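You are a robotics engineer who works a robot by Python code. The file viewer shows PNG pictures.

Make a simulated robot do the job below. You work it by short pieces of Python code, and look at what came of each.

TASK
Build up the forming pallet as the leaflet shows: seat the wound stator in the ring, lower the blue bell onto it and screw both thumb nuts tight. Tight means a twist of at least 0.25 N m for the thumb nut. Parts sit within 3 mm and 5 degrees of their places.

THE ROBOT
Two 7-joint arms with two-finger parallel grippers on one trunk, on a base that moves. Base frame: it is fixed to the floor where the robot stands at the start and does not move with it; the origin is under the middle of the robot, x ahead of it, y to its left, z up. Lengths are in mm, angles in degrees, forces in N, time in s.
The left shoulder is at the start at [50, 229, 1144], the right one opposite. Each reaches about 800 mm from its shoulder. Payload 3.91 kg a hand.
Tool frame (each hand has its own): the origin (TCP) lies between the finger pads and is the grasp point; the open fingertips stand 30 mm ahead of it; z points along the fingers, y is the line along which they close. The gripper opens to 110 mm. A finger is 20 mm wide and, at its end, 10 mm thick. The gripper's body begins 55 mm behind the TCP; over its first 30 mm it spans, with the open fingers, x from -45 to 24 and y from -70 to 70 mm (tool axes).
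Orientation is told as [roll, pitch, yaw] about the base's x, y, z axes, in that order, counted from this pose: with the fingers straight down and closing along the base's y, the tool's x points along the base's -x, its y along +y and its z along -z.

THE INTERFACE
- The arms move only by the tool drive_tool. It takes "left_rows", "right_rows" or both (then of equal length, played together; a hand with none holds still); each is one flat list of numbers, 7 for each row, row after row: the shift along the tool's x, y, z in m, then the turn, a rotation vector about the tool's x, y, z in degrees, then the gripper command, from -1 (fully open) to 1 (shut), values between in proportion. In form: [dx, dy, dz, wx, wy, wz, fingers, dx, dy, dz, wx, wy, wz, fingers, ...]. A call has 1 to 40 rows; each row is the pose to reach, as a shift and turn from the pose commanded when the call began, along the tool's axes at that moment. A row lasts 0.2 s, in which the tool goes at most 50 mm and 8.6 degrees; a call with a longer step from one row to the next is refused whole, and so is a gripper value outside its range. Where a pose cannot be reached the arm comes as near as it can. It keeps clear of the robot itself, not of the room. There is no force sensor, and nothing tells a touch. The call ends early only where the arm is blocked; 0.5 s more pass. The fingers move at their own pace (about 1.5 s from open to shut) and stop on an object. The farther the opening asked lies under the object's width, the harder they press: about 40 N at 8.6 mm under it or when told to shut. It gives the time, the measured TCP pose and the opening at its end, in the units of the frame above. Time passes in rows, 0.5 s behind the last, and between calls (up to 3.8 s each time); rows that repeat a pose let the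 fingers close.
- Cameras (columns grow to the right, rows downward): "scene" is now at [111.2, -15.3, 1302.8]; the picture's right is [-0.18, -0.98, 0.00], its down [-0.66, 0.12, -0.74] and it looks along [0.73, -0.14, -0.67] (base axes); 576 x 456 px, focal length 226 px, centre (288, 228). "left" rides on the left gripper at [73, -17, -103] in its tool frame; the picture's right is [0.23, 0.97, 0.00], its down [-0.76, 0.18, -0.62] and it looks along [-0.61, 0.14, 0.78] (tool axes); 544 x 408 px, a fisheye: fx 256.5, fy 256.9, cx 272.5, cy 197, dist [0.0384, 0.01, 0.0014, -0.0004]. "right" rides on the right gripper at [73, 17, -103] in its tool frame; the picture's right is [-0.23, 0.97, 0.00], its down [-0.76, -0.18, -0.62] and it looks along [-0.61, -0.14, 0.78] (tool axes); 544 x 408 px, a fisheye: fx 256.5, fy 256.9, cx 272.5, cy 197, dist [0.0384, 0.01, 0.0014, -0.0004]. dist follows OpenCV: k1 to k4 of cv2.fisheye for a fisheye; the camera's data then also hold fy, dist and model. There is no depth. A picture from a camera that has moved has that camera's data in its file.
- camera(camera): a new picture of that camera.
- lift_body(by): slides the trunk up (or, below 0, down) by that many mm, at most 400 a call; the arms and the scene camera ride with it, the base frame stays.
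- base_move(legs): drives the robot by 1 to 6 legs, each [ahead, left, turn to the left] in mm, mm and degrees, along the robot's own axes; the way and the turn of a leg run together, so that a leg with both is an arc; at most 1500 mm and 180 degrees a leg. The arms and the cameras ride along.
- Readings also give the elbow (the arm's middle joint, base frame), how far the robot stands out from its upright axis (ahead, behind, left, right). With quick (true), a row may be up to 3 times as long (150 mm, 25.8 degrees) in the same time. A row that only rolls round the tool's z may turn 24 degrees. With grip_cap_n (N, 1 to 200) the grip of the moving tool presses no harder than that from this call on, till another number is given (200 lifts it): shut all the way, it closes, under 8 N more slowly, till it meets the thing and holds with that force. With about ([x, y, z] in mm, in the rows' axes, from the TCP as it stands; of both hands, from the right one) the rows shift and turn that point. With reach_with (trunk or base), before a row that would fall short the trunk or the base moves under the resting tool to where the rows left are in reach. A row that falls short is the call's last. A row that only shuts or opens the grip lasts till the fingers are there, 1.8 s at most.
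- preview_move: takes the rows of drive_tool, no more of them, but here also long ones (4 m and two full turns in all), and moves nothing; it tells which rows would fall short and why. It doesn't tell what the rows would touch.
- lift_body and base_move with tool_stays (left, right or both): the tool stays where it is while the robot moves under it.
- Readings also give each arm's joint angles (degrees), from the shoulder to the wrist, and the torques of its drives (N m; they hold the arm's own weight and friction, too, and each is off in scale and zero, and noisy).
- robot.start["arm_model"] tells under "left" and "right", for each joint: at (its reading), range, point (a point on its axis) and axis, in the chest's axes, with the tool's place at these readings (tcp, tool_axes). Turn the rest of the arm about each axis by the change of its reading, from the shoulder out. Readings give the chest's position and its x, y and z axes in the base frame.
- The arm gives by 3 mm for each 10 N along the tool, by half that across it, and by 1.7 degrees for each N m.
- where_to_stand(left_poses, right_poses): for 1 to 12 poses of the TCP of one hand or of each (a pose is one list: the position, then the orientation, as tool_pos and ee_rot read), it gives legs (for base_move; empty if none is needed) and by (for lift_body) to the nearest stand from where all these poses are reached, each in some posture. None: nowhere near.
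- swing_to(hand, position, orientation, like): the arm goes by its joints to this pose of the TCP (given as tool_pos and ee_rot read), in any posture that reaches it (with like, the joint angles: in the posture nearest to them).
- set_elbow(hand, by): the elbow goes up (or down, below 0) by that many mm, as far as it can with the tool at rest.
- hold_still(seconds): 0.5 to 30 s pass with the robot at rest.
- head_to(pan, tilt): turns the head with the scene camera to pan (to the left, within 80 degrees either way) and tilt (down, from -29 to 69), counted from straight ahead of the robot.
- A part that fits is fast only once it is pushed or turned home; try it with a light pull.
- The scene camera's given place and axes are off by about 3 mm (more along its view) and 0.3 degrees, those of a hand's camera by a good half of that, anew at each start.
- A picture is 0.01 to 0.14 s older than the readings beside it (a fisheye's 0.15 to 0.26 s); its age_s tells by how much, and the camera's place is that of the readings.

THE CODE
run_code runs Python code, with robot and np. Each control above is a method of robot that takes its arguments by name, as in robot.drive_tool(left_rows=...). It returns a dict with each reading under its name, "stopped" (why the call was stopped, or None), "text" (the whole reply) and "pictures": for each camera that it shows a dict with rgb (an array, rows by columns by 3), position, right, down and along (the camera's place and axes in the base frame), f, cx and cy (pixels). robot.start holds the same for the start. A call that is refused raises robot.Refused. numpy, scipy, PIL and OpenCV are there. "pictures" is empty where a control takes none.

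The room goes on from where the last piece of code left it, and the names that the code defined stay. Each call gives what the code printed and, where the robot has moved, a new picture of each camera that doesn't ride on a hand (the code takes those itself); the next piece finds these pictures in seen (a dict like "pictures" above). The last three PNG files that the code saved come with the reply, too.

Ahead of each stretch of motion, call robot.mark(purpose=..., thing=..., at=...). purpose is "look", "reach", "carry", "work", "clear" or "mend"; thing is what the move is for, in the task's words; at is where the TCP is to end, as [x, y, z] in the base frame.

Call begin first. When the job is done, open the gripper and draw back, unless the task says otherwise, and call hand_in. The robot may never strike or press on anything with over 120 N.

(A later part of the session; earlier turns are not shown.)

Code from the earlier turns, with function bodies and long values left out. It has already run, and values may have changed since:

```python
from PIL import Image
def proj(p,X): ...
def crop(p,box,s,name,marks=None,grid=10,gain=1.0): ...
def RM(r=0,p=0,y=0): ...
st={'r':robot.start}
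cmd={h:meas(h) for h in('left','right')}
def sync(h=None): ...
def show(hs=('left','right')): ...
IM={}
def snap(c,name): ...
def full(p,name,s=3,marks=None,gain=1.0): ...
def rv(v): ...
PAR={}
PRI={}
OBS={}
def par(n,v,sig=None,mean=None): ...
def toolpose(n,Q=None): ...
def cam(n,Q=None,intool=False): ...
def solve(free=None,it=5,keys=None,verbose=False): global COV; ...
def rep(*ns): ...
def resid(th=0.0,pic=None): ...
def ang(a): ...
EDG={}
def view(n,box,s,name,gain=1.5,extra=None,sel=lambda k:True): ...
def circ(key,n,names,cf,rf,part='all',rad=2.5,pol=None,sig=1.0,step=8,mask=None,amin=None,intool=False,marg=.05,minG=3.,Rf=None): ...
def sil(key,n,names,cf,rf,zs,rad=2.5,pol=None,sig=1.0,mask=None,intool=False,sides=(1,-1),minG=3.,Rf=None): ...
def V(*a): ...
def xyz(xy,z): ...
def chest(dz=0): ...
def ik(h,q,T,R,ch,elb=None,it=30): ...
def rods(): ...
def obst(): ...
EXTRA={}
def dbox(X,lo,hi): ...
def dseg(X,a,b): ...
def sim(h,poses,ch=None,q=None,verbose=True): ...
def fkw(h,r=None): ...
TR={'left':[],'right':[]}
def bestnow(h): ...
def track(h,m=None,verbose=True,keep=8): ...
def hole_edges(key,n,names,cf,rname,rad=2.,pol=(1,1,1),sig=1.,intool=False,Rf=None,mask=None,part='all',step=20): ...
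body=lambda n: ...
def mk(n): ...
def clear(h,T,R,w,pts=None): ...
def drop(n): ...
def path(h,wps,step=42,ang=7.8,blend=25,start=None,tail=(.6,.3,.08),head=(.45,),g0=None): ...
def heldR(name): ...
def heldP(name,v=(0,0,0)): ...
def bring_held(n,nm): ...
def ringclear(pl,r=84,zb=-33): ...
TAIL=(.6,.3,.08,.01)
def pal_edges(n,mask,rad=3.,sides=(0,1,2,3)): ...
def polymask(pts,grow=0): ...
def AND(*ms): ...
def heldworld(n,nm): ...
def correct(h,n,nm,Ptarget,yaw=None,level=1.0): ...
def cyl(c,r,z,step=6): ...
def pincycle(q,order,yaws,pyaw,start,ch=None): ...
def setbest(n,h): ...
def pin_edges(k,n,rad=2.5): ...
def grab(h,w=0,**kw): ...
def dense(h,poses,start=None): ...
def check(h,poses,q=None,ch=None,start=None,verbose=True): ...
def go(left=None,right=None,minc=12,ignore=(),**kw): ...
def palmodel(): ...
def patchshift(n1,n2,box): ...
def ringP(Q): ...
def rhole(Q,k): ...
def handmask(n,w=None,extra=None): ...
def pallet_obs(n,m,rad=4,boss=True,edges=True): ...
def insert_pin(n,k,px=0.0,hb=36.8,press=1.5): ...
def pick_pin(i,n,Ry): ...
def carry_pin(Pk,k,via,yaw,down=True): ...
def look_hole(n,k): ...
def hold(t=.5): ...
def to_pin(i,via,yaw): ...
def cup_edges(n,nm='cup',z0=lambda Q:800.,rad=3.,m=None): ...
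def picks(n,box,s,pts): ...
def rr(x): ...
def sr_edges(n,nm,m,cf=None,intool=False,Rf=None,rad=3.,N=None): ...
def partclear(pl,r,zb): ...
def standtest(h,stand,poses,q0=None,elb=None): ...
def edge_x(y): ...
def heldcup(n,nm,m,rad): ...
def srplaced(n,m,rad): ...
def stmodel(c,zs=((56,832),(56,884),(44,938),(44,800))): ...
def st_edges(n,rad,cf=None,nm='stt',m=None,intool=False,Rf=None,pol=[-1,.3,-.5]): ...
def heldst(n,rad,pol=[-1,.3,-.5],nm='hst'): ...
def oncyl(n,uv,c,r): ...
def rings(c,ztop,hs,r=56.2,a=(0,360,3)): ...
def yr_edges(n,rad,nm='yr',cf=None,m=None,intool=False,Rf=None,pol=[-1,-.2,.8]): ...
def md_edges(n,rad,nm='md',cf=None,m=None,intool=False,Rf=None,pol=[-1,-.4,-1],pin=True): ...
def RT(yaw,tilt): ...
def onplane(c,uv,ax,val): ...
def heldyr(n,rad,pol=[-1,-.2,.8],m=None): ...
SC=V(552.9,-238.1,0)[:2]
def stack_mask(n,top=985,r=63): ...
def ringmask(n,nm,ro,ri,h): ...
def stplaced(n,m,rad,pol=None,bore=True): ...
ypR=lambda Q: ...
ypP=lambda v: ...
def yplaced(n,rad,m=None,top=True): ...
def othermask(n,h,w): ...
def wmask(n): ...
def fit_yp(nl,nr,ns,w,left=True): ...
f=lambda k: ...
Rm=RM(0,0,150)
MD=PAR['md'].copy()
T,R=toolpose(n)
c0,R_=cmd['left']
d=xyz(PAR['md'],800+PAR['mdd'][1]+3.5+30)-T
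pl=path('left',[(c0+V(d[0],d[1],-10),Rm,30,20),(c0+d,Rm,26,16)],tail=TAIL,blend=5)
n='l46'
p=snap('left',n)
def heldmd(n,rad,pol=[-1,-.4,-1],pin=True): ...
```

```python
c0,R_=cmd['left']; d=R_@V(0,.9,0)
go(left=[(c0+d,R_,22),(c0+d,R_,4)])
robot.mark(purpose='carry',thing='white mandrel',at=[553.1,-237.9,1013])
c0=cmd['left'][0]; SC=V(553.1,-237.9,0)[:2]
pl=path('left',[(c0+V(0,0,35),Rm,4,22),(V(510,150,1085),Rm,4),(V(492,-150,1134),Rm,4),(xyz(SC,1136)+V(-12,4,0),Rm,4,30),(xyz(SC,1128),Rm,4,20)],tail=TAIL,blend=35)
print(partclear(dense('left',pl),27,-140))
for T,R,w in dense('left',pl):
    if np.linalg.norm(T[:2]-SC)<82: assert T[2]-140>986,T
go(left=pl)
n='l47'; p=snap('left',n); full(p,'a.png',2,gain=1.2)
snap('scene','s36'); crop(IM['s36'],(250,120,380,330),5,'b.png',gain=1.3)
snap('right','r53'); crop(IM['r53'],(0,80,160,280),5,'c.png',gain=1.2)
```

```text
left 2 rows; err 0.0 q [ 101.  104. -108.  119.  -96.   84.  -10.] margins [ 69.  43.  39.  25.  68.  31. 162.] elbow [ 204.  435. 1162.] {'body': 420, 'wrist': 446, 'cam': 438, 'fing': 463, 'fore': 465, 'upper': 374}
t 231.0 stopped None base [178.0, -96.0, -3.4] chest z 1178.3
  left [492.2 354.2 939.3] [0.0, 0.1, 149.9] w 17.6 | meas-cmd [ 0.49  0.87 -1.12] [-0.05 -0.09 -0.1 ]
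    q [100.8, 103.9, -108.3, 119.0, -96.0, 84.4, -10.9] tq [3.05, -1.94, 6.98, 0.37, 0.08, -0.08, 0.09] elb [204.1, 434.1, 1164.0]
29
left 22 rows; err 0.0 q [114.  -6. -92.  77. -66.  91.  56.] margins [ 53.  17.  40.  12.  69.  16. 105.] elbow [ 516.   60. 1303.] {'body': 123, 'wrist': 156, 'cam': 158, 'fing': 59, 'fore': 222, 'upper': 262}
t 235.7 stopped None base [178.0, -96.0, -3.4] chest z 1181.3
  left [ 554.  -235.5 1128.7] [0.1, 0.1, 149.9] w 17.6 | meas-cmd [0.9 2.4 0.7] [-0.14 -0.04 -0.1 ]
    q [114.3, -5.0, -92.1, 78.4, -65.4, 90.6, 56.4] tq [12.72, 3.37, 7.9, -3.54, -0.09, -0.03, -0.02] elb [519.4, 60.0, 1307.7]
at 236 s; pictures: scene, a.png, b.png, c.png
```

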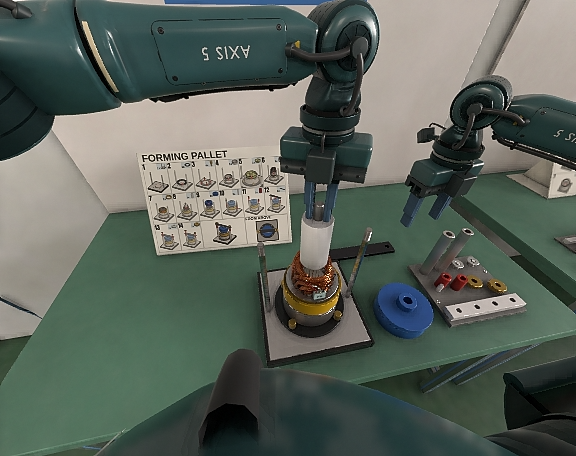

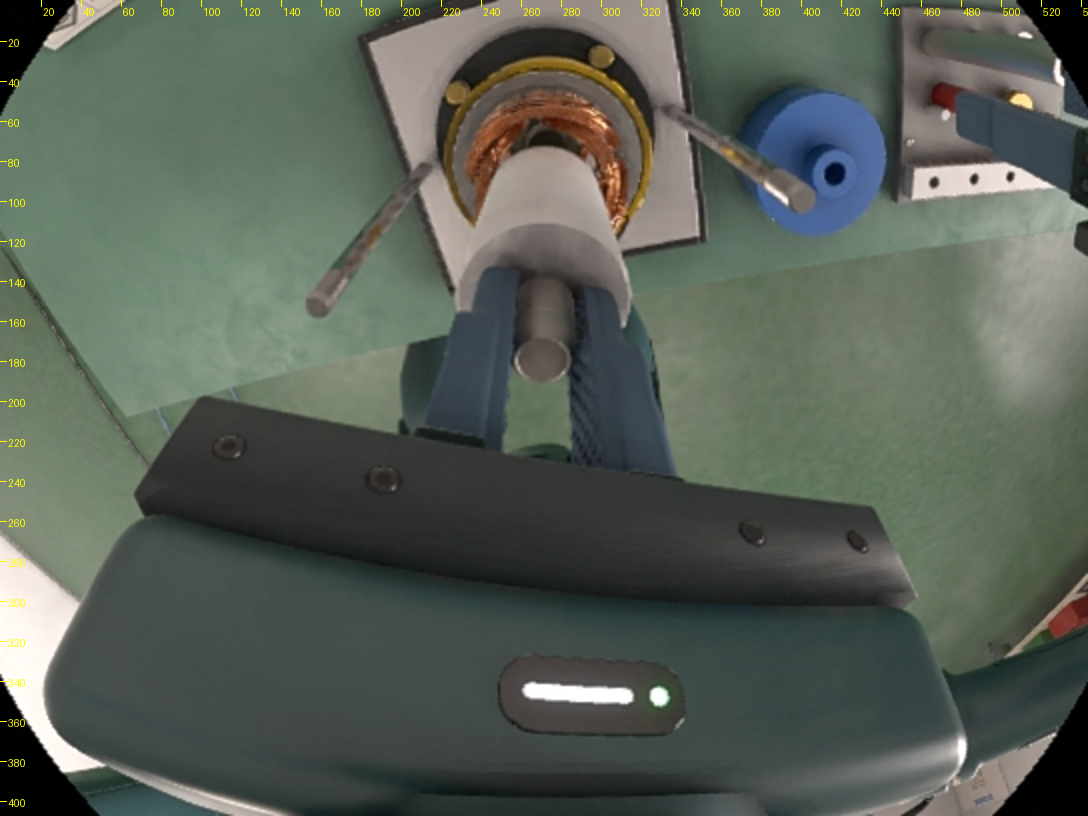

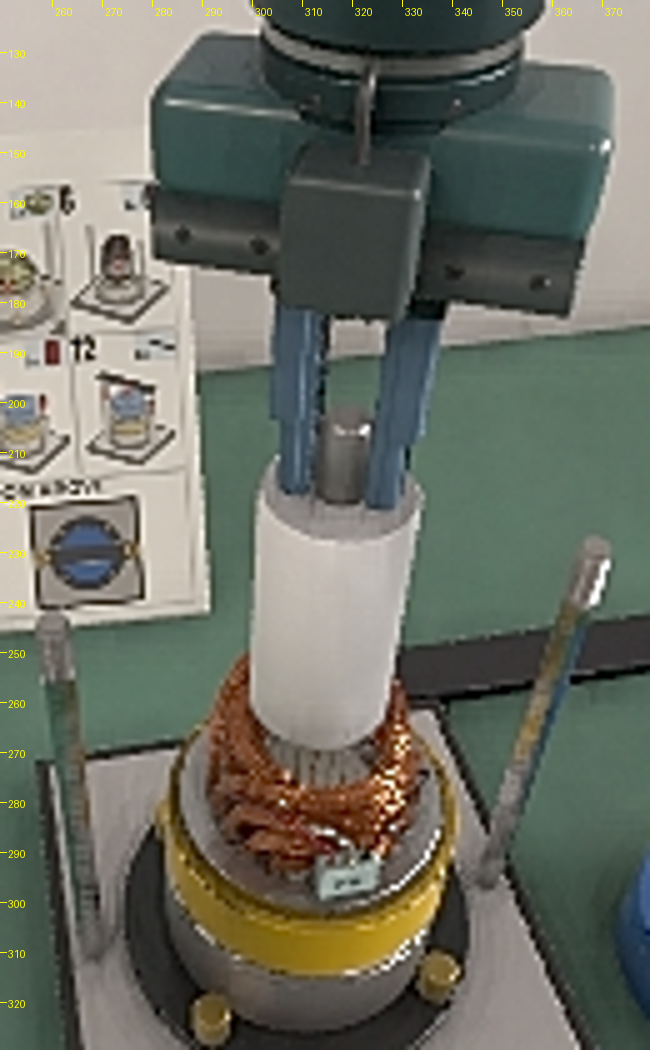

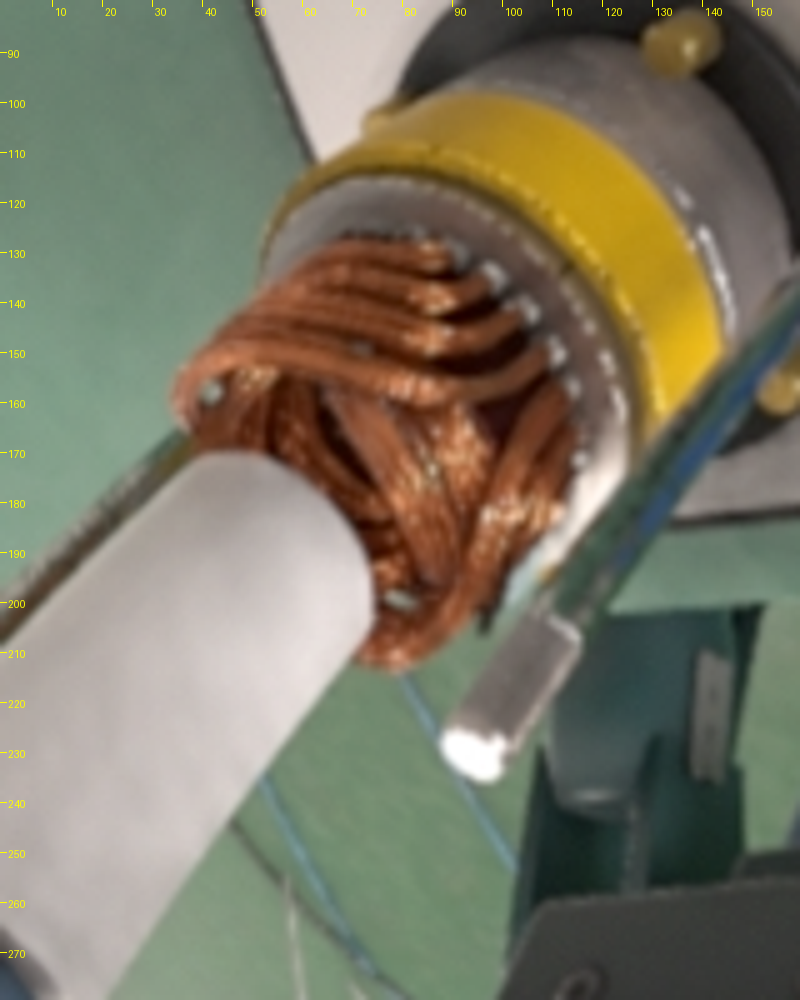

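```python
n='l47'; drop('l46')
for k in [k for k in OBS if k[0][0] in('stP',)]: OBS.pop(k); EDG.pop(k,None)
PRI['hm'][0][:]=[0,0,139.8,0,0,0]; PAR['hm'][:]=[-.4,0,139.8,0,0,0]
mdpts=np.vstack([cyl((0,0),27.5,z,15) for z in (33,140)])
for rad in (3,2): heldmd(n,rad,pol=[-.3,-.6,-1],pin=False); solve(['hm'])
def core_edge(n,m,rad,part='all'):
    mw=AND(m,wmask(n),polymask(proj(cam(n),np.array([xyz(SC,z)+r*ang(a)[0] for z in(927,950) for r in(45,57) for a in(163,177,191)])),1))
    circ(('stP','ot'),n,['stP','std'],lambda Q:Q['stP'],lambda Q:Q['std'][0],part,rad,pol=[-.3,-.4,-1],mask=mw,step=4,minG=8)
m2=handmask(n,extra=mdpts); mm=AND(m2,stack_mask(n))
for rad in (4,2.5): pallet_obs(n,mm,rad,boss=False); solve(['n_'+n])
for rad in (2.5,1.5): core_edge(n,m2,rad); solve(['stP'])
rep('hm','stP','n_'+n); resid(0,n); Pw,Rw=heldworld(n,'hm'); print(Pw,Rw[:,2]*57.3)
view(n,(205,5,340,165),7,'a.png',gain=1.1)
# cross-check in world from the other two cameras
par('mw',list(Pw)+[0,0],[3,3,1.5,1,1]); mwR=lambda Q:rv([Q['mw'][3],Q['mw'][4],0]); mwP=lambda v:(lambda Q:Q['mw'][:3]+mwR(Q)@V(*v(Q)))
for k in ('s36','r53'):
    m=handmask(k) if k[0]=='r' else othermask(k,'left',17.6)
    mx=AND(m,polymask(proj(cam(k),np.vstack([cyl(Pw,28,Pw[2]+z,15) for z in (0,107)])),2),stack_mask(k))
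    for rad in (3,2): pallet_obs(k,mx,rad,boss=False); solve(['n_'+k])
    for rad in (3,2): md_edges(k,rad,nm='mw',cf=mwP,m=m,Rf=mwR,pol=[-.3,-.6,-1],pin=False)
solve(['mw']); rep('mw','n_s36','n_r53')
```

```text
hm [ -0.24  -0.04 139.25  -0.01  -0.12  -0.  ] +- None
stP [ 553.59 -239.03  927.42] +- [0.26 0.27 0.67]
n_l47 [-0.47 -0.44  0.14 -0.11  0.1  -0.02] +- None
((('hm', 's'), 1), 'l47') rms 0.20 med -0.19 n 10
((('hm', 's'), -1), 'l47') rms 0.39 med -0.13 n 16
(('hm', 'ob'), 'l47') rms 0.31 med 0.29 n 6
(('bringP', 'ot'), 'l47') rms 0.35 med -0.05 n 43
(('pal', 'e', 0), 'l47') rms 0.09 med 0.06 n 14
(('pal', 'e', 1), 'l47') rms 0.11 med -0.01 n 28
(('pal', 'e', 2), 'l47') rms 0.47 med 0.46 n 9
(('pal', 'e', 3), 'l47') rms 0.33 med 0.23 n 26
(('stP', 'ot'), 'l47') rms 0.24 med 0.01 n 45
[ 552.59 -236.82  989.2 ] [ 0.2   0.26 57.3 ]
mw [ 552.74 -237.11  991.4    -0.36   -0.14] +- [0.54 0.56 0.46 0.55 0.7 ]
n_s36 [-0.07  0.02  0.01  0.    0.02 -0.02] +- None
n_r53 [ 0.22 -0.43 -0.14 -0.09 -0.02 -0.06] +- None
at 236 s; pictures: a.png
```

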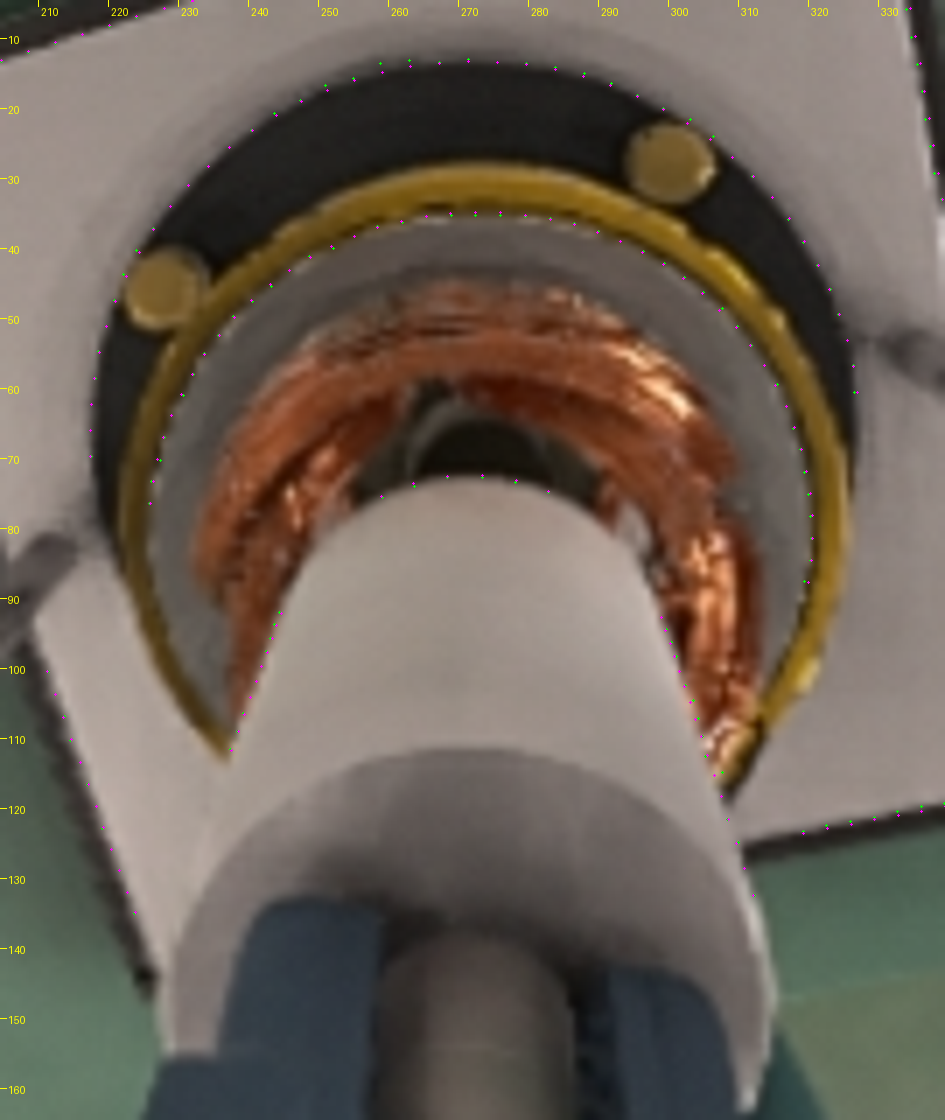

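```python
SC=V(553.5,-238.8,0)[:2]
c1,R1=correct('left',n,'hm',xyz(SC,Pw[2]),level=.8)
go(left=[(c1+V(0,0,-z),R1,4) for z in (1,4,9,17,29,42,52,56,57)])
n='l48'; p=snap('left',n)
print(patchshift('l47',n,(240,110,300,130)))
m2=handmask(n,extra=mdpts); mm=AND(m2,stack_mask(n))
for rad in (4,2.5): pallet_obs(n,mm,rad,boss=False); solve(['n_'+n])
for rad in (2.5,1.5): core_edge(n,m2,rad); solve(['stP'])
rep('stP'); Pw,Rw=heldworld(n,'hm'); print(Pw,Rw[:,2]*57.3)
view(n,(185,5,360,175),6,'a.png',gain=1.1)
```

```text
part at [ 552.59 -236.82  989.2 ] rpy [  0.32  -0.05 149.8 ] -> shift [ 0.91 -1.98  0.  ] turn [ 0.2  -0.16 -0.  ]
left 9 rows; err 0.0 q [110.  -6. -97.  81. -70.  85.  58.] margins [ 56.  17.  50.  63.  94.  24. 114.] elbow [ 526.   58. 1282.] {'body': 68, 'wrist': 118, 'cam': 143, 'fing': 72, 'fore': 177, 'upper': 243}
t 237.7 stopped None base [178.0, -96.0, -3.4] chest z 1181.3
  left [ 553.3 -238.4 1070.8] [-0.4, -0.1, 149.9] w 17.6 | meas-cmd [-0.32  1.98 -0.2 ] [ 0.19  0.05 -0.1 ]
    q [109.6, -5.6, -96.4, 81.4, -69.5, 85.3, 58.2] tq [12.88, 3.82, 8.12, -2.94, 0.02, -0.04, 0.09] elb [523.1, 60.7, 1281.1]
[-0.3   0.83]
stP [ 553.46 -239.1   927.2 ] +- [0.17 0.18 0.63]
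[ 553.24 -238.25  932.45] [ 0.   -0.31 57.3 ]
at 238 s; pictures: scene, a.png
```

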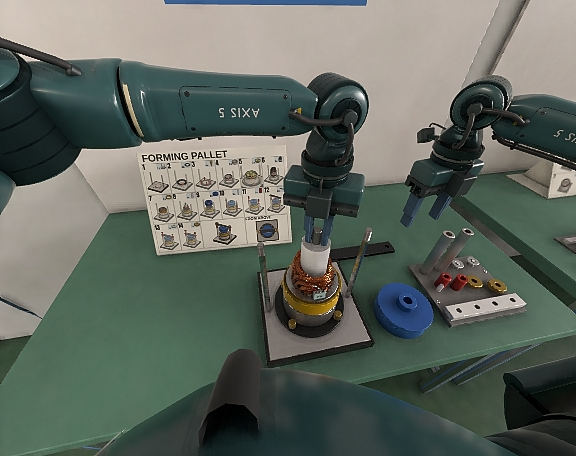

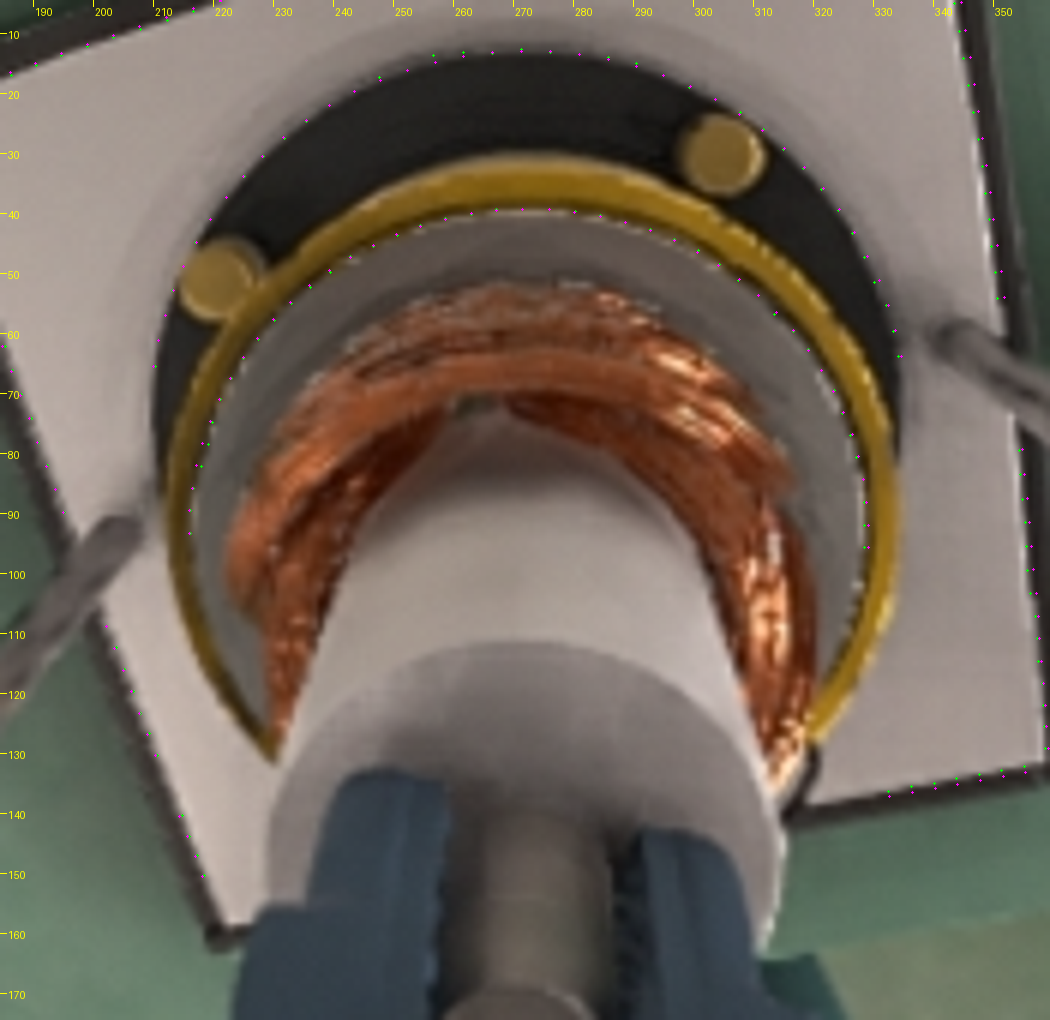

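```python
c0,R_=cmd['left']; c1=c0+V(.2,-.7,0)
go(left=[(c1+V(0,0,-z),R_,4) for z in (1.5,5,10,20,33,46,55,59,61,61.3)])
n='l49'; p=snap('left',n)
print(patchshift('l48',n,(250,140,295,195)))
m2=handmask(n,extra=mdpts); mm=AND(m2,stack_mask(n))
for rad in (4,2.5): pallet_obs(n,mm,rad,boss=False); solve(['n_'+n])
Pw,Rw=heldworld(n,'hm'); print(Pw,Rw[:,2]*57.3)
view(n,(170,5,375,200),5,'a.png',gain=1.1)
```

```text
left 10 rows; err 0.0 q [ 104.   -6. -102.   83.  -74.   79.   60.] margins [ 61.  17.  45.  61.  90.  30. 112.] elbow [ 534.   54. 1252.] {'body': 16, 'wrist': 73, 'cam': 102, 'fing': 71, 'fore': 125, 'upper': 218}
t 239.8 stopped None base [178.0, -95.9, -3.4] chest z 1181.5
  left [ 554.2 -239.6 1013.1] [-0.3, 0.0, 149.9] w 17.6 | meas-cmd [0.38 1.48 3.4 ] [ 0.05  0.01 -0.1 ]
    q [104.3, -6.4, -101.1, 82.8, -74.1, 79.8, 59.6] tq [11.52, 1.33, 6.33, -2.46, -0.01, -0.1, 0.03] elb [532.9, 54.8, 1252.6]
[ 0.07 -0.08]
[ 553.87 -239.78  873.98] [ 0.01 -0.21 57.3 ]
at 240 s; pictures: scene, a.png
```

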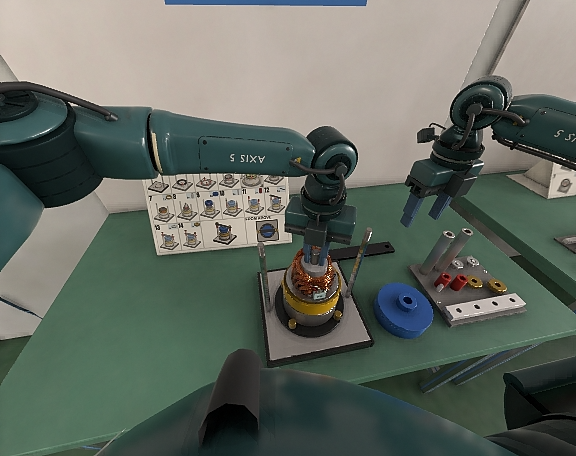

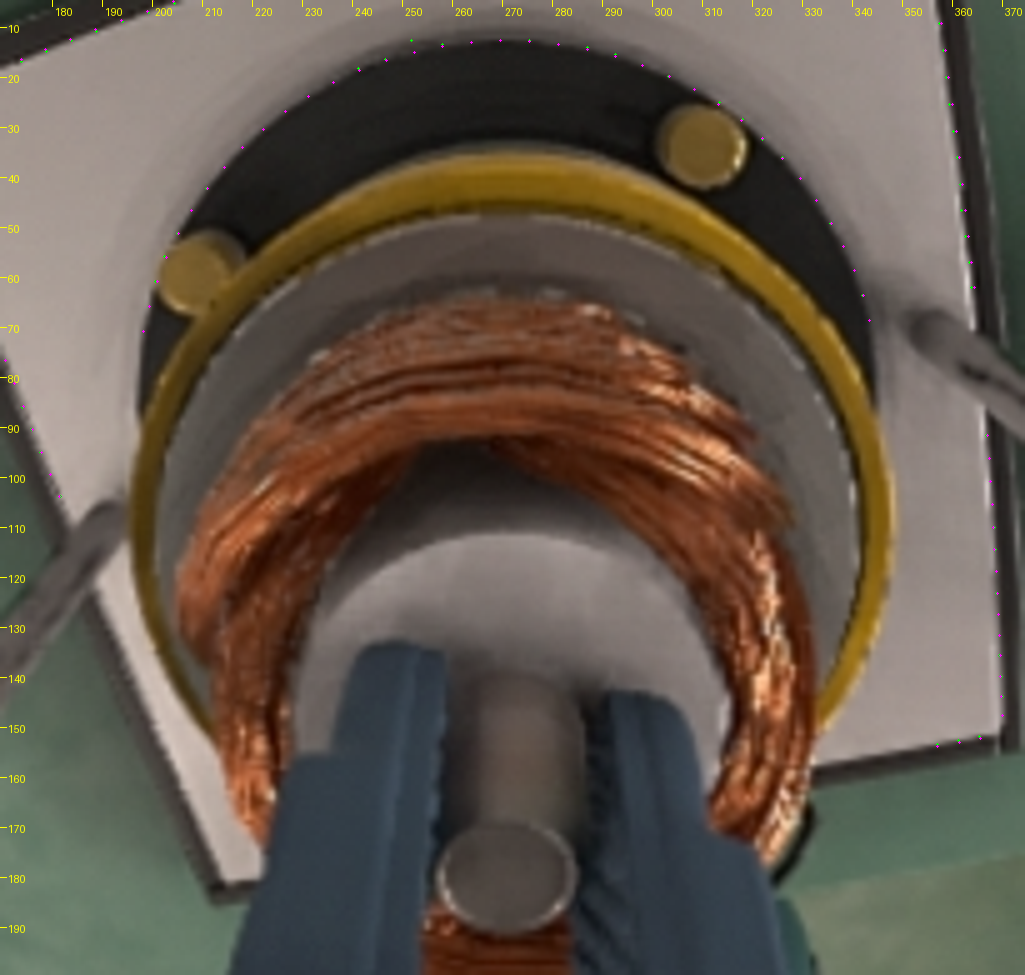

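```python
c0,R_=cmd['left']; Rk=rv([-35,0,0])@RM(0,0,175); print(Rk[:,2])
plL=path('left',[(xyz(c0,1060),R_,32,30),(V(553,-228,1115),RM(0,0,153),32),(V(550,-110,1122),rv([-12,0,0])@RM(0,0,163),32),(V(545,40,1090),Rk,32)],start=(c0+V(0,0,3),R_),g0=32,tail=TAIL,blend=28)
check('left',plL)
# bell fit
par('bl',[484,-451],[5,5]); par('bld',[62.5,45,20,62,9.5],[3,8,3,5,2])
def bl_edges(n,rad,nm='bl',cf=None,m=None,intool=False,Rf=None,hole=True):
    cf=cf or (lambda v:(lambda Q:xyz(Q[nm],800)+V(*v(Q)))); N=[nm,'bld']; kw=dict(mask=m,intool=intool,Rf=Rf,minG=8); pol=[.6,.4,-1]
    circ((nm,'ot'),n,N,cf(lambda Q:(0,0,Q['bld'][1])),lambda Q:Q['bld'][0],'faraway',rad,pol=pol,step=5,**kw)
    circ((nm,'ob'),n,N,cf(lambda Q:(0,0,0)),lambda Q:Q['bld'][0],'toward',rad,pol=pol,step=5,marg=.1,**kw)
    if hole: circ((nm,'h'),n,N,cf(lambda Q:(0,0,Q['bld'][3])),lambda Q:Q['bld'][4],'all',rad*.7,pol=[1,1,1],step=15,**kw)
snap('right','r54')
for rad in (4,3,2):
    for k in ('r42','r43','r39','l33','l47','r29'): bl_edges(k,rad,m=handmask(k))
    bl_edges('s35',rad); solve(['bl','bld','n_r42','n_r43'])
rep('bl','bld'); B=PAR['bl']
im=Image.new('RGB',(1800,700)); f=lambda k:k[0][0]=='bl'; ex=np.vstack([cyl(B,20,800+PAR['bld'][3],15),cyl(B,20,800+PAR['bld'][1],15)])
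im.paste(view('r43',(215,90,315,190),6,None,sel=f,gain=1.2,extra=ex),(0,0)); im.paste(view('r39',(50,50,150,160),6,None,sel=f,gain=1.2,extra=ex),(600,0)); im.paste(view('s35',(370,275,440,345),8,None,sel=f,gain=1.2,extra=ex),(1220,0)); im.save('a.png')
```

```text
[ 0.   -0.57 -0.82]
left 13 rows; err 0.0 q [101.  69. -89. 126. -62.  66.  53.] margins [ 57.  17.  46.  18.  90.  28. 103.] elbow [ 384.  400. 1207.] {'body': 21, 'wrist': 78, 'cam': 107, 'fing': 27, 'fore': 132, 'upper': 221}
bl [ 483.58 -451.07] +- [0.2  0.26]
bld [60.7  43.77 20.   63.52  9.09] +- [0.32 0.6  3.   0.41 0.16]
at 240 s; pictures: a.png
```

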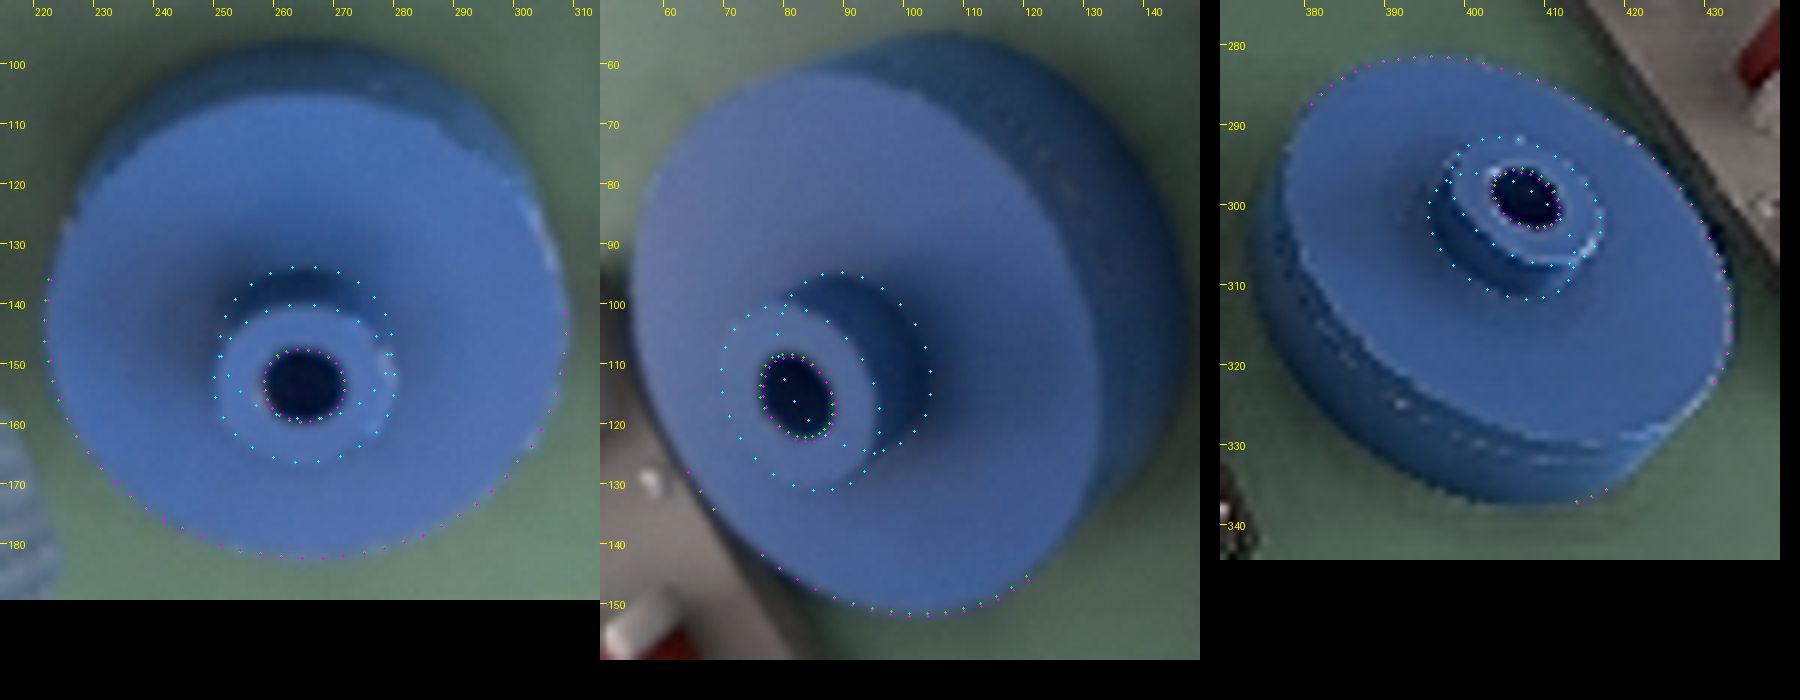

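```python
bl_edges('r54',2,m=handmask('r54')); resid(0,'r54'); EXTRA.pop('bell')
robot.mark(purpose='clear',thing='white mandrel',at=[545,40,1090])
go(left=[(c0+V(0,0,2.5),R_,24),(c0+V(0,0,3),R_,32)])
robot.mark(purpose='reach',thing='blue bell',at=[B[0],B[1],877])
Rb=RM(0,0,-175)
plR=path('right',[(xyz(B,935),Rb,58,30),(xyz(B,877),Rb,56,22)],tail=TAIL,blend=30)
while len(plR)<len(plL): plR.append(plR[-1])
while len(plL)<len(plR): plL.append(plL[-1])
go(left=plL,right=plR); TR['left']=[]; track('left'); track('right')
n='r55'; p=snap('right',n)
par('hb_',[0,0,77,0,0,0],[2,2,1.5,.4,.4,.001])
def heldbl(n,rad,**kw): bl_edges(n,rad,nm='hb_',cf=lambda v:heldP('hb_',v),m=handmask(n),intool=True,Rf=heldR('hb_'),**kw)
for rad in (4,2): heldbl(n,rad); solve(['hb_'])
rep('hb_'); view(n,(130,20,410,260),4,'a.png',gain=1.2)
p=snap('left','l50'); full(p,'b.png',2,gain=1.2)
```

```text
(('bl', 'ot'), 'r54') rms 0.64 med -0.41 n 42
(('bl', 'h'), 'r54') rms 0.64 med -0.19 n 24
left 2 rows; err 0.0 q [ 104.   -6. -101.   83.  -74.   80.   60.] margins [ 66.  17.  46.  61.  90.  35. 112.] elbow [ 533.   54. 1253.] {'body': 17, 'wrist': 75, 'cam': 103, 'fing': 58, 'fore': 127, 'upper': 219}
t 240.5 stopped None base [178.0, -96.0, -3.4] chest z 1181.3
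  left [ 554.  -239.8 1013.1] [-0.3, 0.0, 149.9] w 31.3 | meas-cmd [0.18 1.28 0.4 ] [ 0.05  0.01 -0.1 ]
    q [104.4, -6.4, -101.1, 82.8, -74.1, 79.8, 59.6] tq [12.69, 2.68, 7.34, -1.83, -0.08, 0.03, 0.12] elb [532.9, 54.8, 1252.6]
left 13 rows; err 0.0 q [101.  69. -89. 126. -62.  66.  53.] margins [ 57.  17.  46.  18.  90.  28. 103.] elbow [ 384.  400. 1207.] {'body': 22, 'wrist': 79, 'cam': 108, 'fing': 27, 'fore': 133, 'upper': 222}
right 13 rows; err 0.0 q [  82.   79. -106.  125. -105.   72.   40.] margins [ 69.  65.  41.  17.  59.  18. 132.] elbow [ 269. -637. 1166.] {'body': 42, 'wrist': 76, 'cam': 91, 'fing': 71, 'fore': 92, 'upper': 283}
t 243.6 stopped None base [178.0, -96.0, -3.4] chest z 1177.2
  left [ 545.2   43.  1089.9] [35.2, 3.0, 176.0] w 31.3 | meas-cmd [ 0.2  3.  -0.1] [-0.31 -0.11  0.08]
    q [101.0, 69.3, -88.2, 125.8, -62.0, 66.8, 53.1] tq [8.29, -0.48, 7.06, -1.83, 0.31, -0.42, 0.06] elb [382.9, 403.7, 1204.6]
  right [ 484.1 -451.3  877.4] [0.1, -0.2, -174.8] w 57.0 | meas-cmd [ 0.52 -0.23  0.4 ] [-0.12  0.19  0.2 ]
    q [79.9, 79.6, -102.7, 125.0, -104.9, 72.9, 39.2] tq [7.15, 1.35, 4.79, 2.48, -0.08, 0.1, 0.0] elb [266.6, -637.1, 1160.7]
track left [-0.05  2.   -0.06 -0.31 -0.16  0.05] resid [0. 0. 0.] [-0.  0. -0.]
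track right [-0.08  0.26 -0.01 -0.04  0.09  0.16] resid [ 0.13  0.33 -0.07] [-0.06  0.07  0.11]
hb_ [ 0.02  0.3  76.71 -0.06  0.04 -0.  ] +- [0.57 0.3  0.53 0.32 0.32 0.  ]
at 244 s; pictures: scene, a.png, b.png
```

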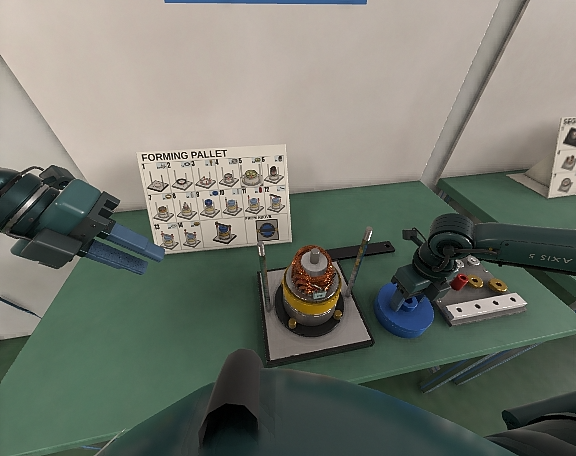

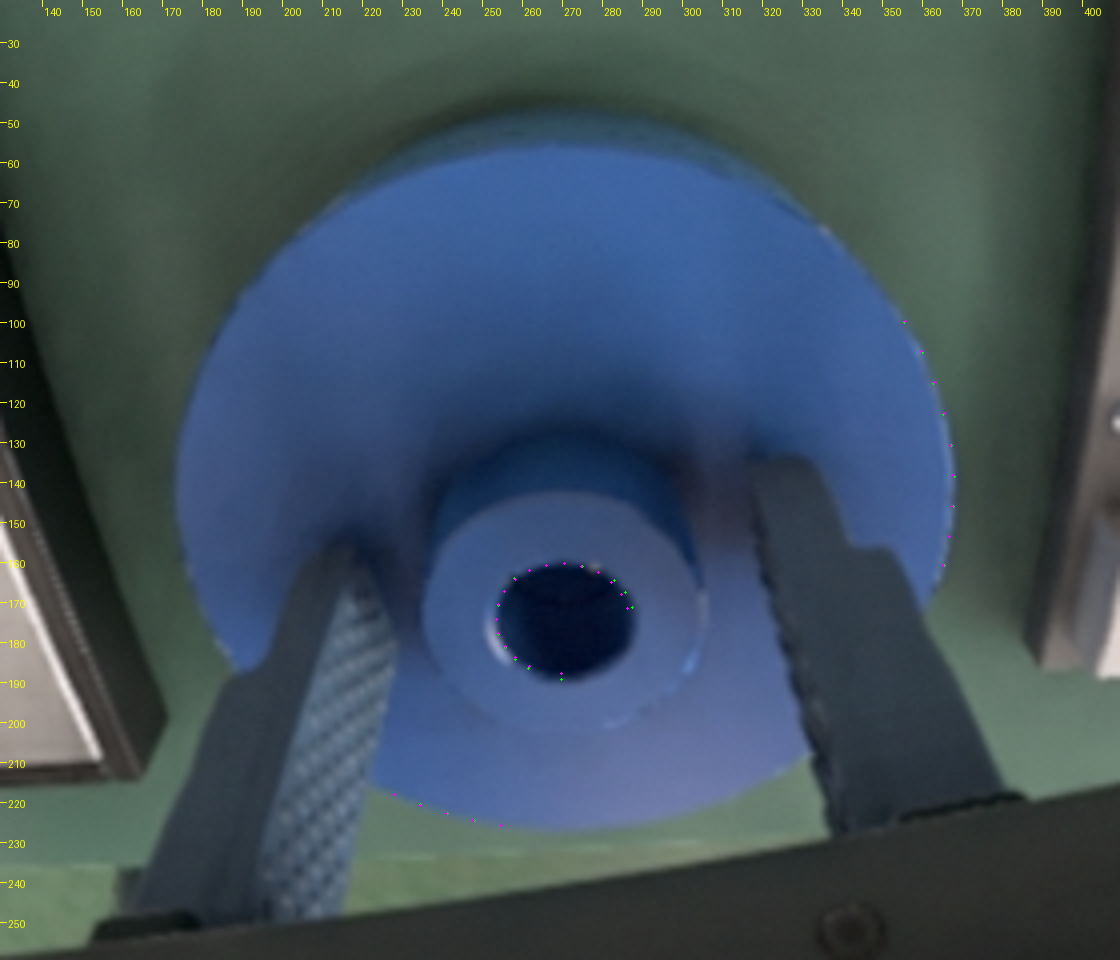

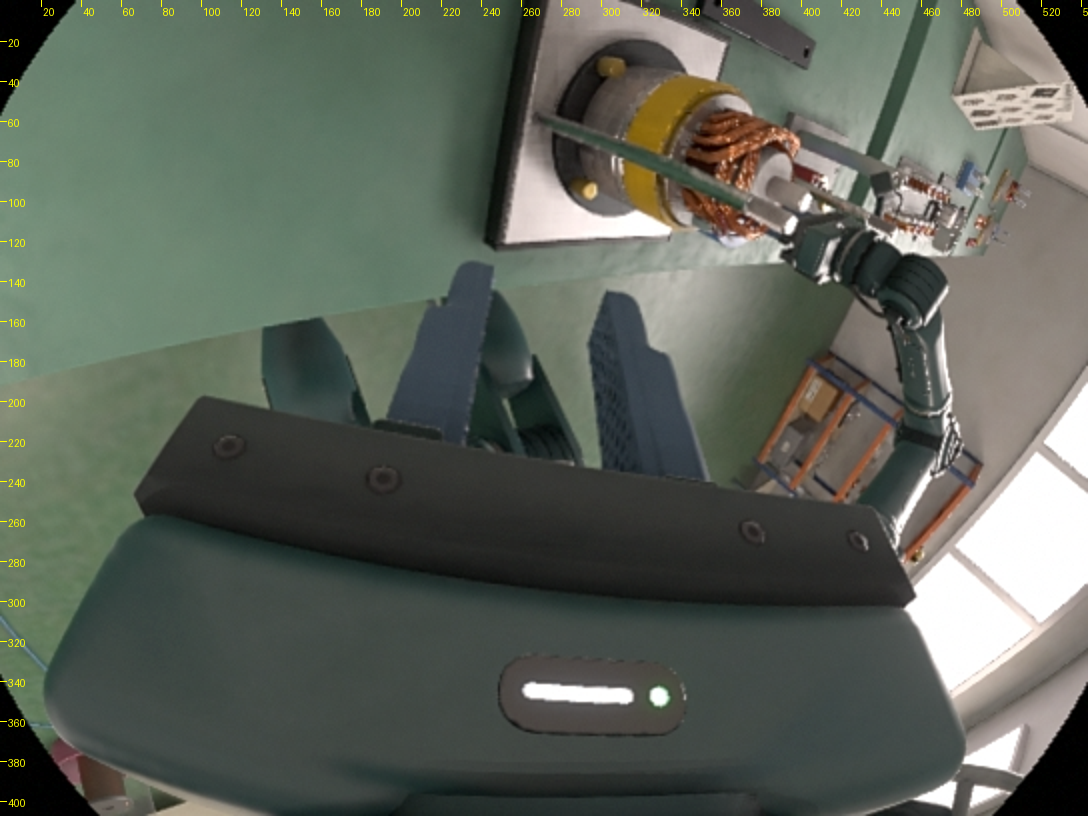

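```python
grab('right',26)
robot.mark(purpose='carry',thing='blue bell',at=[553.7,-239.4,1025])
st['r']=robot.lift_body(by=100); show(); sync(); TR['left']=[]; TR['right']=[]; track('left'); track('right')
n='r56'; p=snap('right',n); drop('r55')
def heldbl(n,rad,pol=[.6,.4,-1]):
    nm='hb_'; N=[nm,'bld']; kw=dict(mask=handmask(n),intool=True,Rf=heldR(nm),minG=5)
    circ((nm,'ot'),n,N,heldP(nm,lambda Q:(0,0,Q['bld'][1]-.3)),lambda Q:Q['bld'][0],'away',rad,pol=pol,step=4,**kw)
    circ((nm,'ob'),n,N,heldP(nm,lambda Q:(0,0,.3)),lambda Q:Q['bld'][0],'toward',rad,pol=pol,step=4,marg=.04,**kw)
    circ((nm,'h'),n,N,heldP(nm,lambda Q:(0,0,Q['bld'][3])),lambda Q:Q['bld'][4],'all',rad*.7,pol=[1,1,1],step=15,**kw)
for rad in (3,2): heldbl(n,rad); solve(['hb_','bld'])
rep('hb_','bld'); resid(0,n); view(n,(130,20,410,260),4,'a.png',gain=1.2)
c0,R_=cmd['right']; MP=V(553.7,-239.5,0)[:2]
pl=path('right',[(V(486,-440,1110),Rb,26),(V(520,-340,1150),Rb,26),(xyz(MP,1140)+V(-4,-12,0),Rb,26,34),(xyz(MP,1093),Rb,26,24)],tail=TAIL,blend=35)
check('right',pl); print(partclear(dense('right',pl),62,-77))
```

```text
t 244.3 stopped None base [178.0, -96.0, -3.4] chest z 1177.2
  right [ 484.1 -451.3  877.5] [0.2, -0.2, -175.3] w 39.5 | meas-cmd [ 0.6  -0.49  0.51] [-0.17  0.09 -0.46]
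    q [79.9, 79.6, -102.7, 125.0, -105.0, 73.0, 39.8] tq [6.94, 0.96, 4.77, 2.21, -0.06, 0.1, -0.02] elb [266.6, -637.1, 1160.7]
t 246.0 stopped None base [178.0, -96.0, -3.4] chest z 1279.7
  left [ 546.1   41.1 1188.8] [35.1, 3.0, 176.1] w 31.3 | meas-cmd [ 1.15 -0.9  98.86] [0.1  0.04 0.14]
    q [101.9, 69.3, -89.8, 125.9, -62.0, 66.1, 52.8] tq [8.67, -1.7, 7.25, -1.83, 0.29, -0.38, 0.15] elb [382.9, 402.7, 1308.1]
  right [ 484.3 -452.2  975.6] [0.2, -0.3, -175.3] w 39.3 | meas-cmd [ 0.8  -1.39 98.61] [-0.18  0.19 -0.46]
    q [81.7, 79.4, -105.1, 124.6, -105.0, 72.2, 39.7] tq [9.2, 1.22, 6.57, 2.89, -0.01, 0.15, -0.05] elb [267.9, -633.8, 1265.0]
track left [ 0.05 -0.02  0.22  0.03 -0.03 -0.08] resid [0. 0. 0.] [ 0. -0. -0.]
track right [-0.57  0.6  -0.06  0.03 -0.06  0.03] resid [0. 0. 0.] [ 0. -0. -0.]
hb_ [-0.29  0.13 76.78  0.21  0.09  0.  ] +- [0.4  0.2  0.42 0.25 0.3  0.  ]
bld [60.73 43.76 20.   63.75  9.29] +- [0.26 0.45 3.   0.27 0.11]
(('hb_', 'ot'), 'r56') rms 0.21 med 0.03 n 39
(('hb_', 'ob'), 'r56') rms 0.08 med 0.08 n 4
(('hb_', 'h'), 'r56') rms 0.62 med -0.50 n 23
right 14 rows; err 0.0 q [ 94.  38. -94. 117. -88.  87.  70.] margins [ 70.  61.  43.  14.  60.  21. 102.] elbow [ 456. -524. 1298.] {'body': 51, 'wrist': 87, 'cam': 103, 'fing': 56, 'fore': 139, 'upper': 255}
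0
at 246 s; pictures: scene, a.png
```

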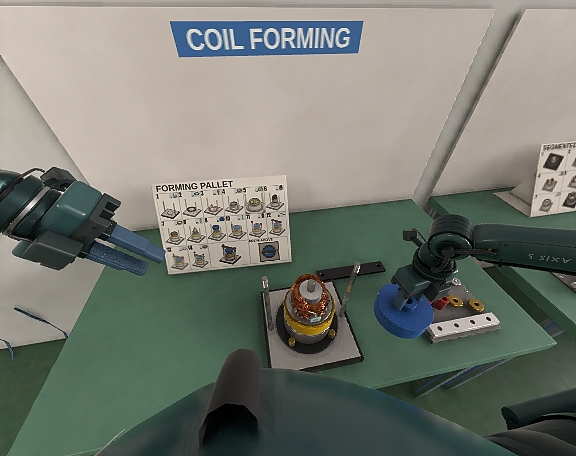

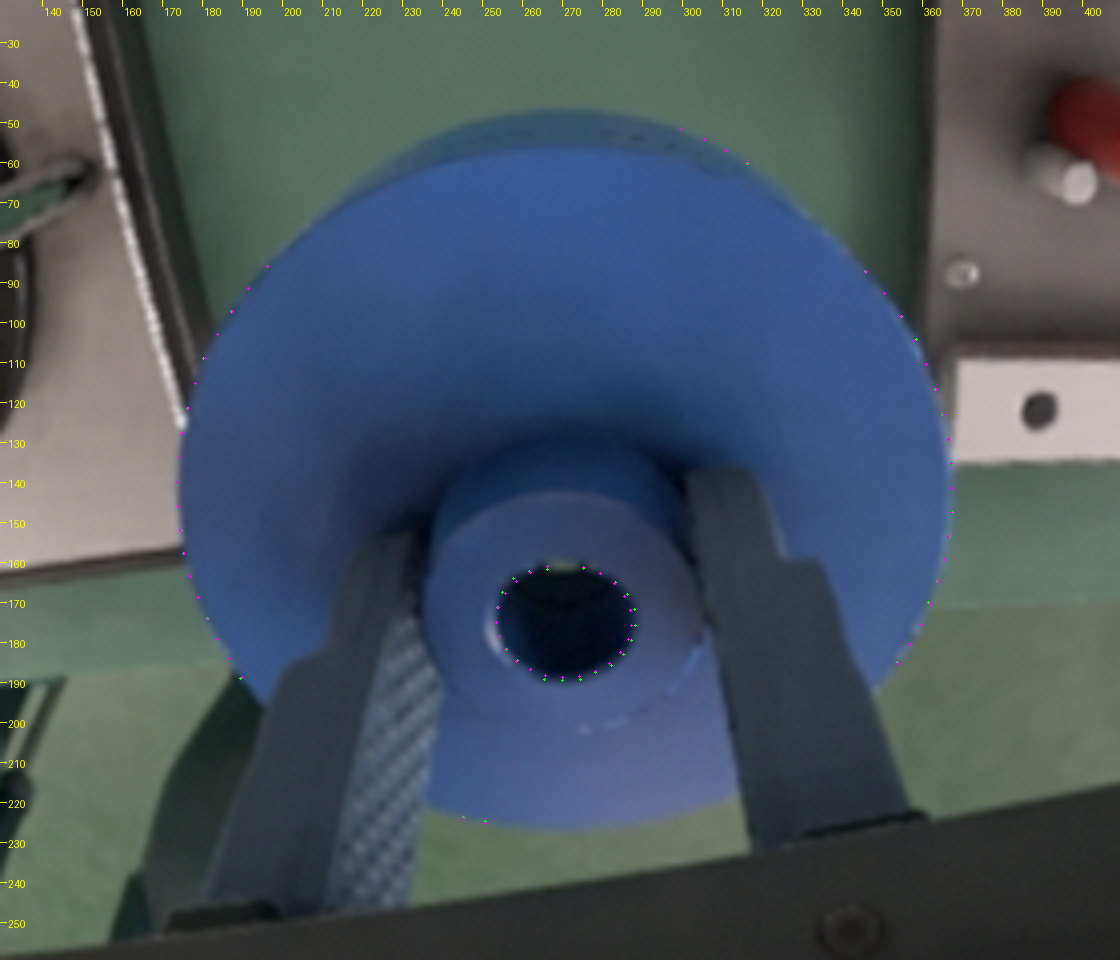

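```python
snap('scene','s37'); snap('left','l51')
par('mp',[553.7,-239.5,1010],[1.5,1.5,1.5]); par('mpr',[8.6],[.5])
def pin_edges(n,rad,m=None):
    N=['mp','mpr','mdd']; kw=dict(mask=m,minG=6)
    sil(('mp','s'),n,N,lambda Q:Q['mp'],lambda Q:Q['mpr'][0],np.arange(-26,-3,2.),rad,**kw)
    circ(('mp','t'),n,N,lambda Q:Q['mp']-V(0,0,.3),lambda Q:Q['mpr'][0]-1.,'faraway',rad,step=15,**kw)
    pm=polymask(proj(cam(n),np.vstack([cyl(PAR['mp'],10,PAR['mp'][2]-z,20) for z in(0,29)])),1)
    circ(('mp','mt'),n,N,lambda Q:Q['mp']-V(0,0,Q['mdd'][3]-Q['mdd'][1]),lambda Q:Q['mdd'][0]-.2,'faraway',rad,step=8,pol=[0,-.6,-1],mask=AND(pm,m) if m else pm,minG=6)
for k in ('s37','l51','l50','r56'):
    m=None if k[0]=='s' else handmask(k); mx=stack_mask(k,1012) if m is None else AND(m,stack_mask(k,1012))
    if k=='r56': mx=AND(mx,handmask(k,extra=np.vstack([cyl((0,0),62,z,15) for z in(33,77)])))
    for rad in (3,2): pallet_obs(k,mx,rad,boss=False); solve(['n_'+k])
for rad in (2.5,1.5):
    for k in ('s37','l51','l50'): pin_edges(k,rad,None if k[0]=='s' else handmask(k))
    solve(['mp','mpr'])
rep('mp','mpr','n_s37','n_l51','n_l50','n_r56')
f=lambda k:k[0][0]=='mp' or k[0][0][0]=='mp'
im=Image.new('RGB',(1800,1250)); im.paste(view('s37',(290,265,335,310),13,None,sel=f,gain=1.2),(0,0)); im.paste(view('l50',(360,65,420,115),11,None,sel=f,gain=1.2),(600,0)); im.paste(view('r56',(0,40,200,250),3,None,gain=1.2),(0,610)); im.paste(view('l51',(290,30,450,140),5,None,gain=1.2),(620,610)); im.save('a.png')
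pl=path('right',[(V(484,-450,1135),Rb,26),(V(520,-345,1152),Rb,26),(xyz(MP,1146)+V(-4,-12,0),Rb,26,34),(xyz(MP,1093),Rb,26,24)],tail=TAIL,blend=35)
check('right',pl); print(partclear(dense('right',pl),62,-77))
```

```text
mp [ 553.67 -239.63 1010.53] +- [0.34 0.4  0.61]
mpr [8.84] +- [0.29]
n_s37 [-0.04 -0.   -0.04  0.    0.03 -0.02] +- None
n_l51 [-0.32  0.06  0.11 -0.01  0.09 -0.07] +- None
n_l50 [ 0.31 -0.31  0.28 -0.11 -0.07  0.04] +- None
n_r56 [ 0.22 -0.48 -0.1  -0.05 -0.02 -0.07] +- None
right 15 rows; err 0.0 q [ 94.  38. -94. 117. -88.  87.  70.] margins [ 69.  61.  43.  14.  60.  19. 102.] elbow [ 456. -524. 1297.] {'body': 53, 'wrist': 88, 'cam': 103, 'fing': 62, 'fore': 139, 'upper': 254}
14
at 246 s; pictures: a.png
```

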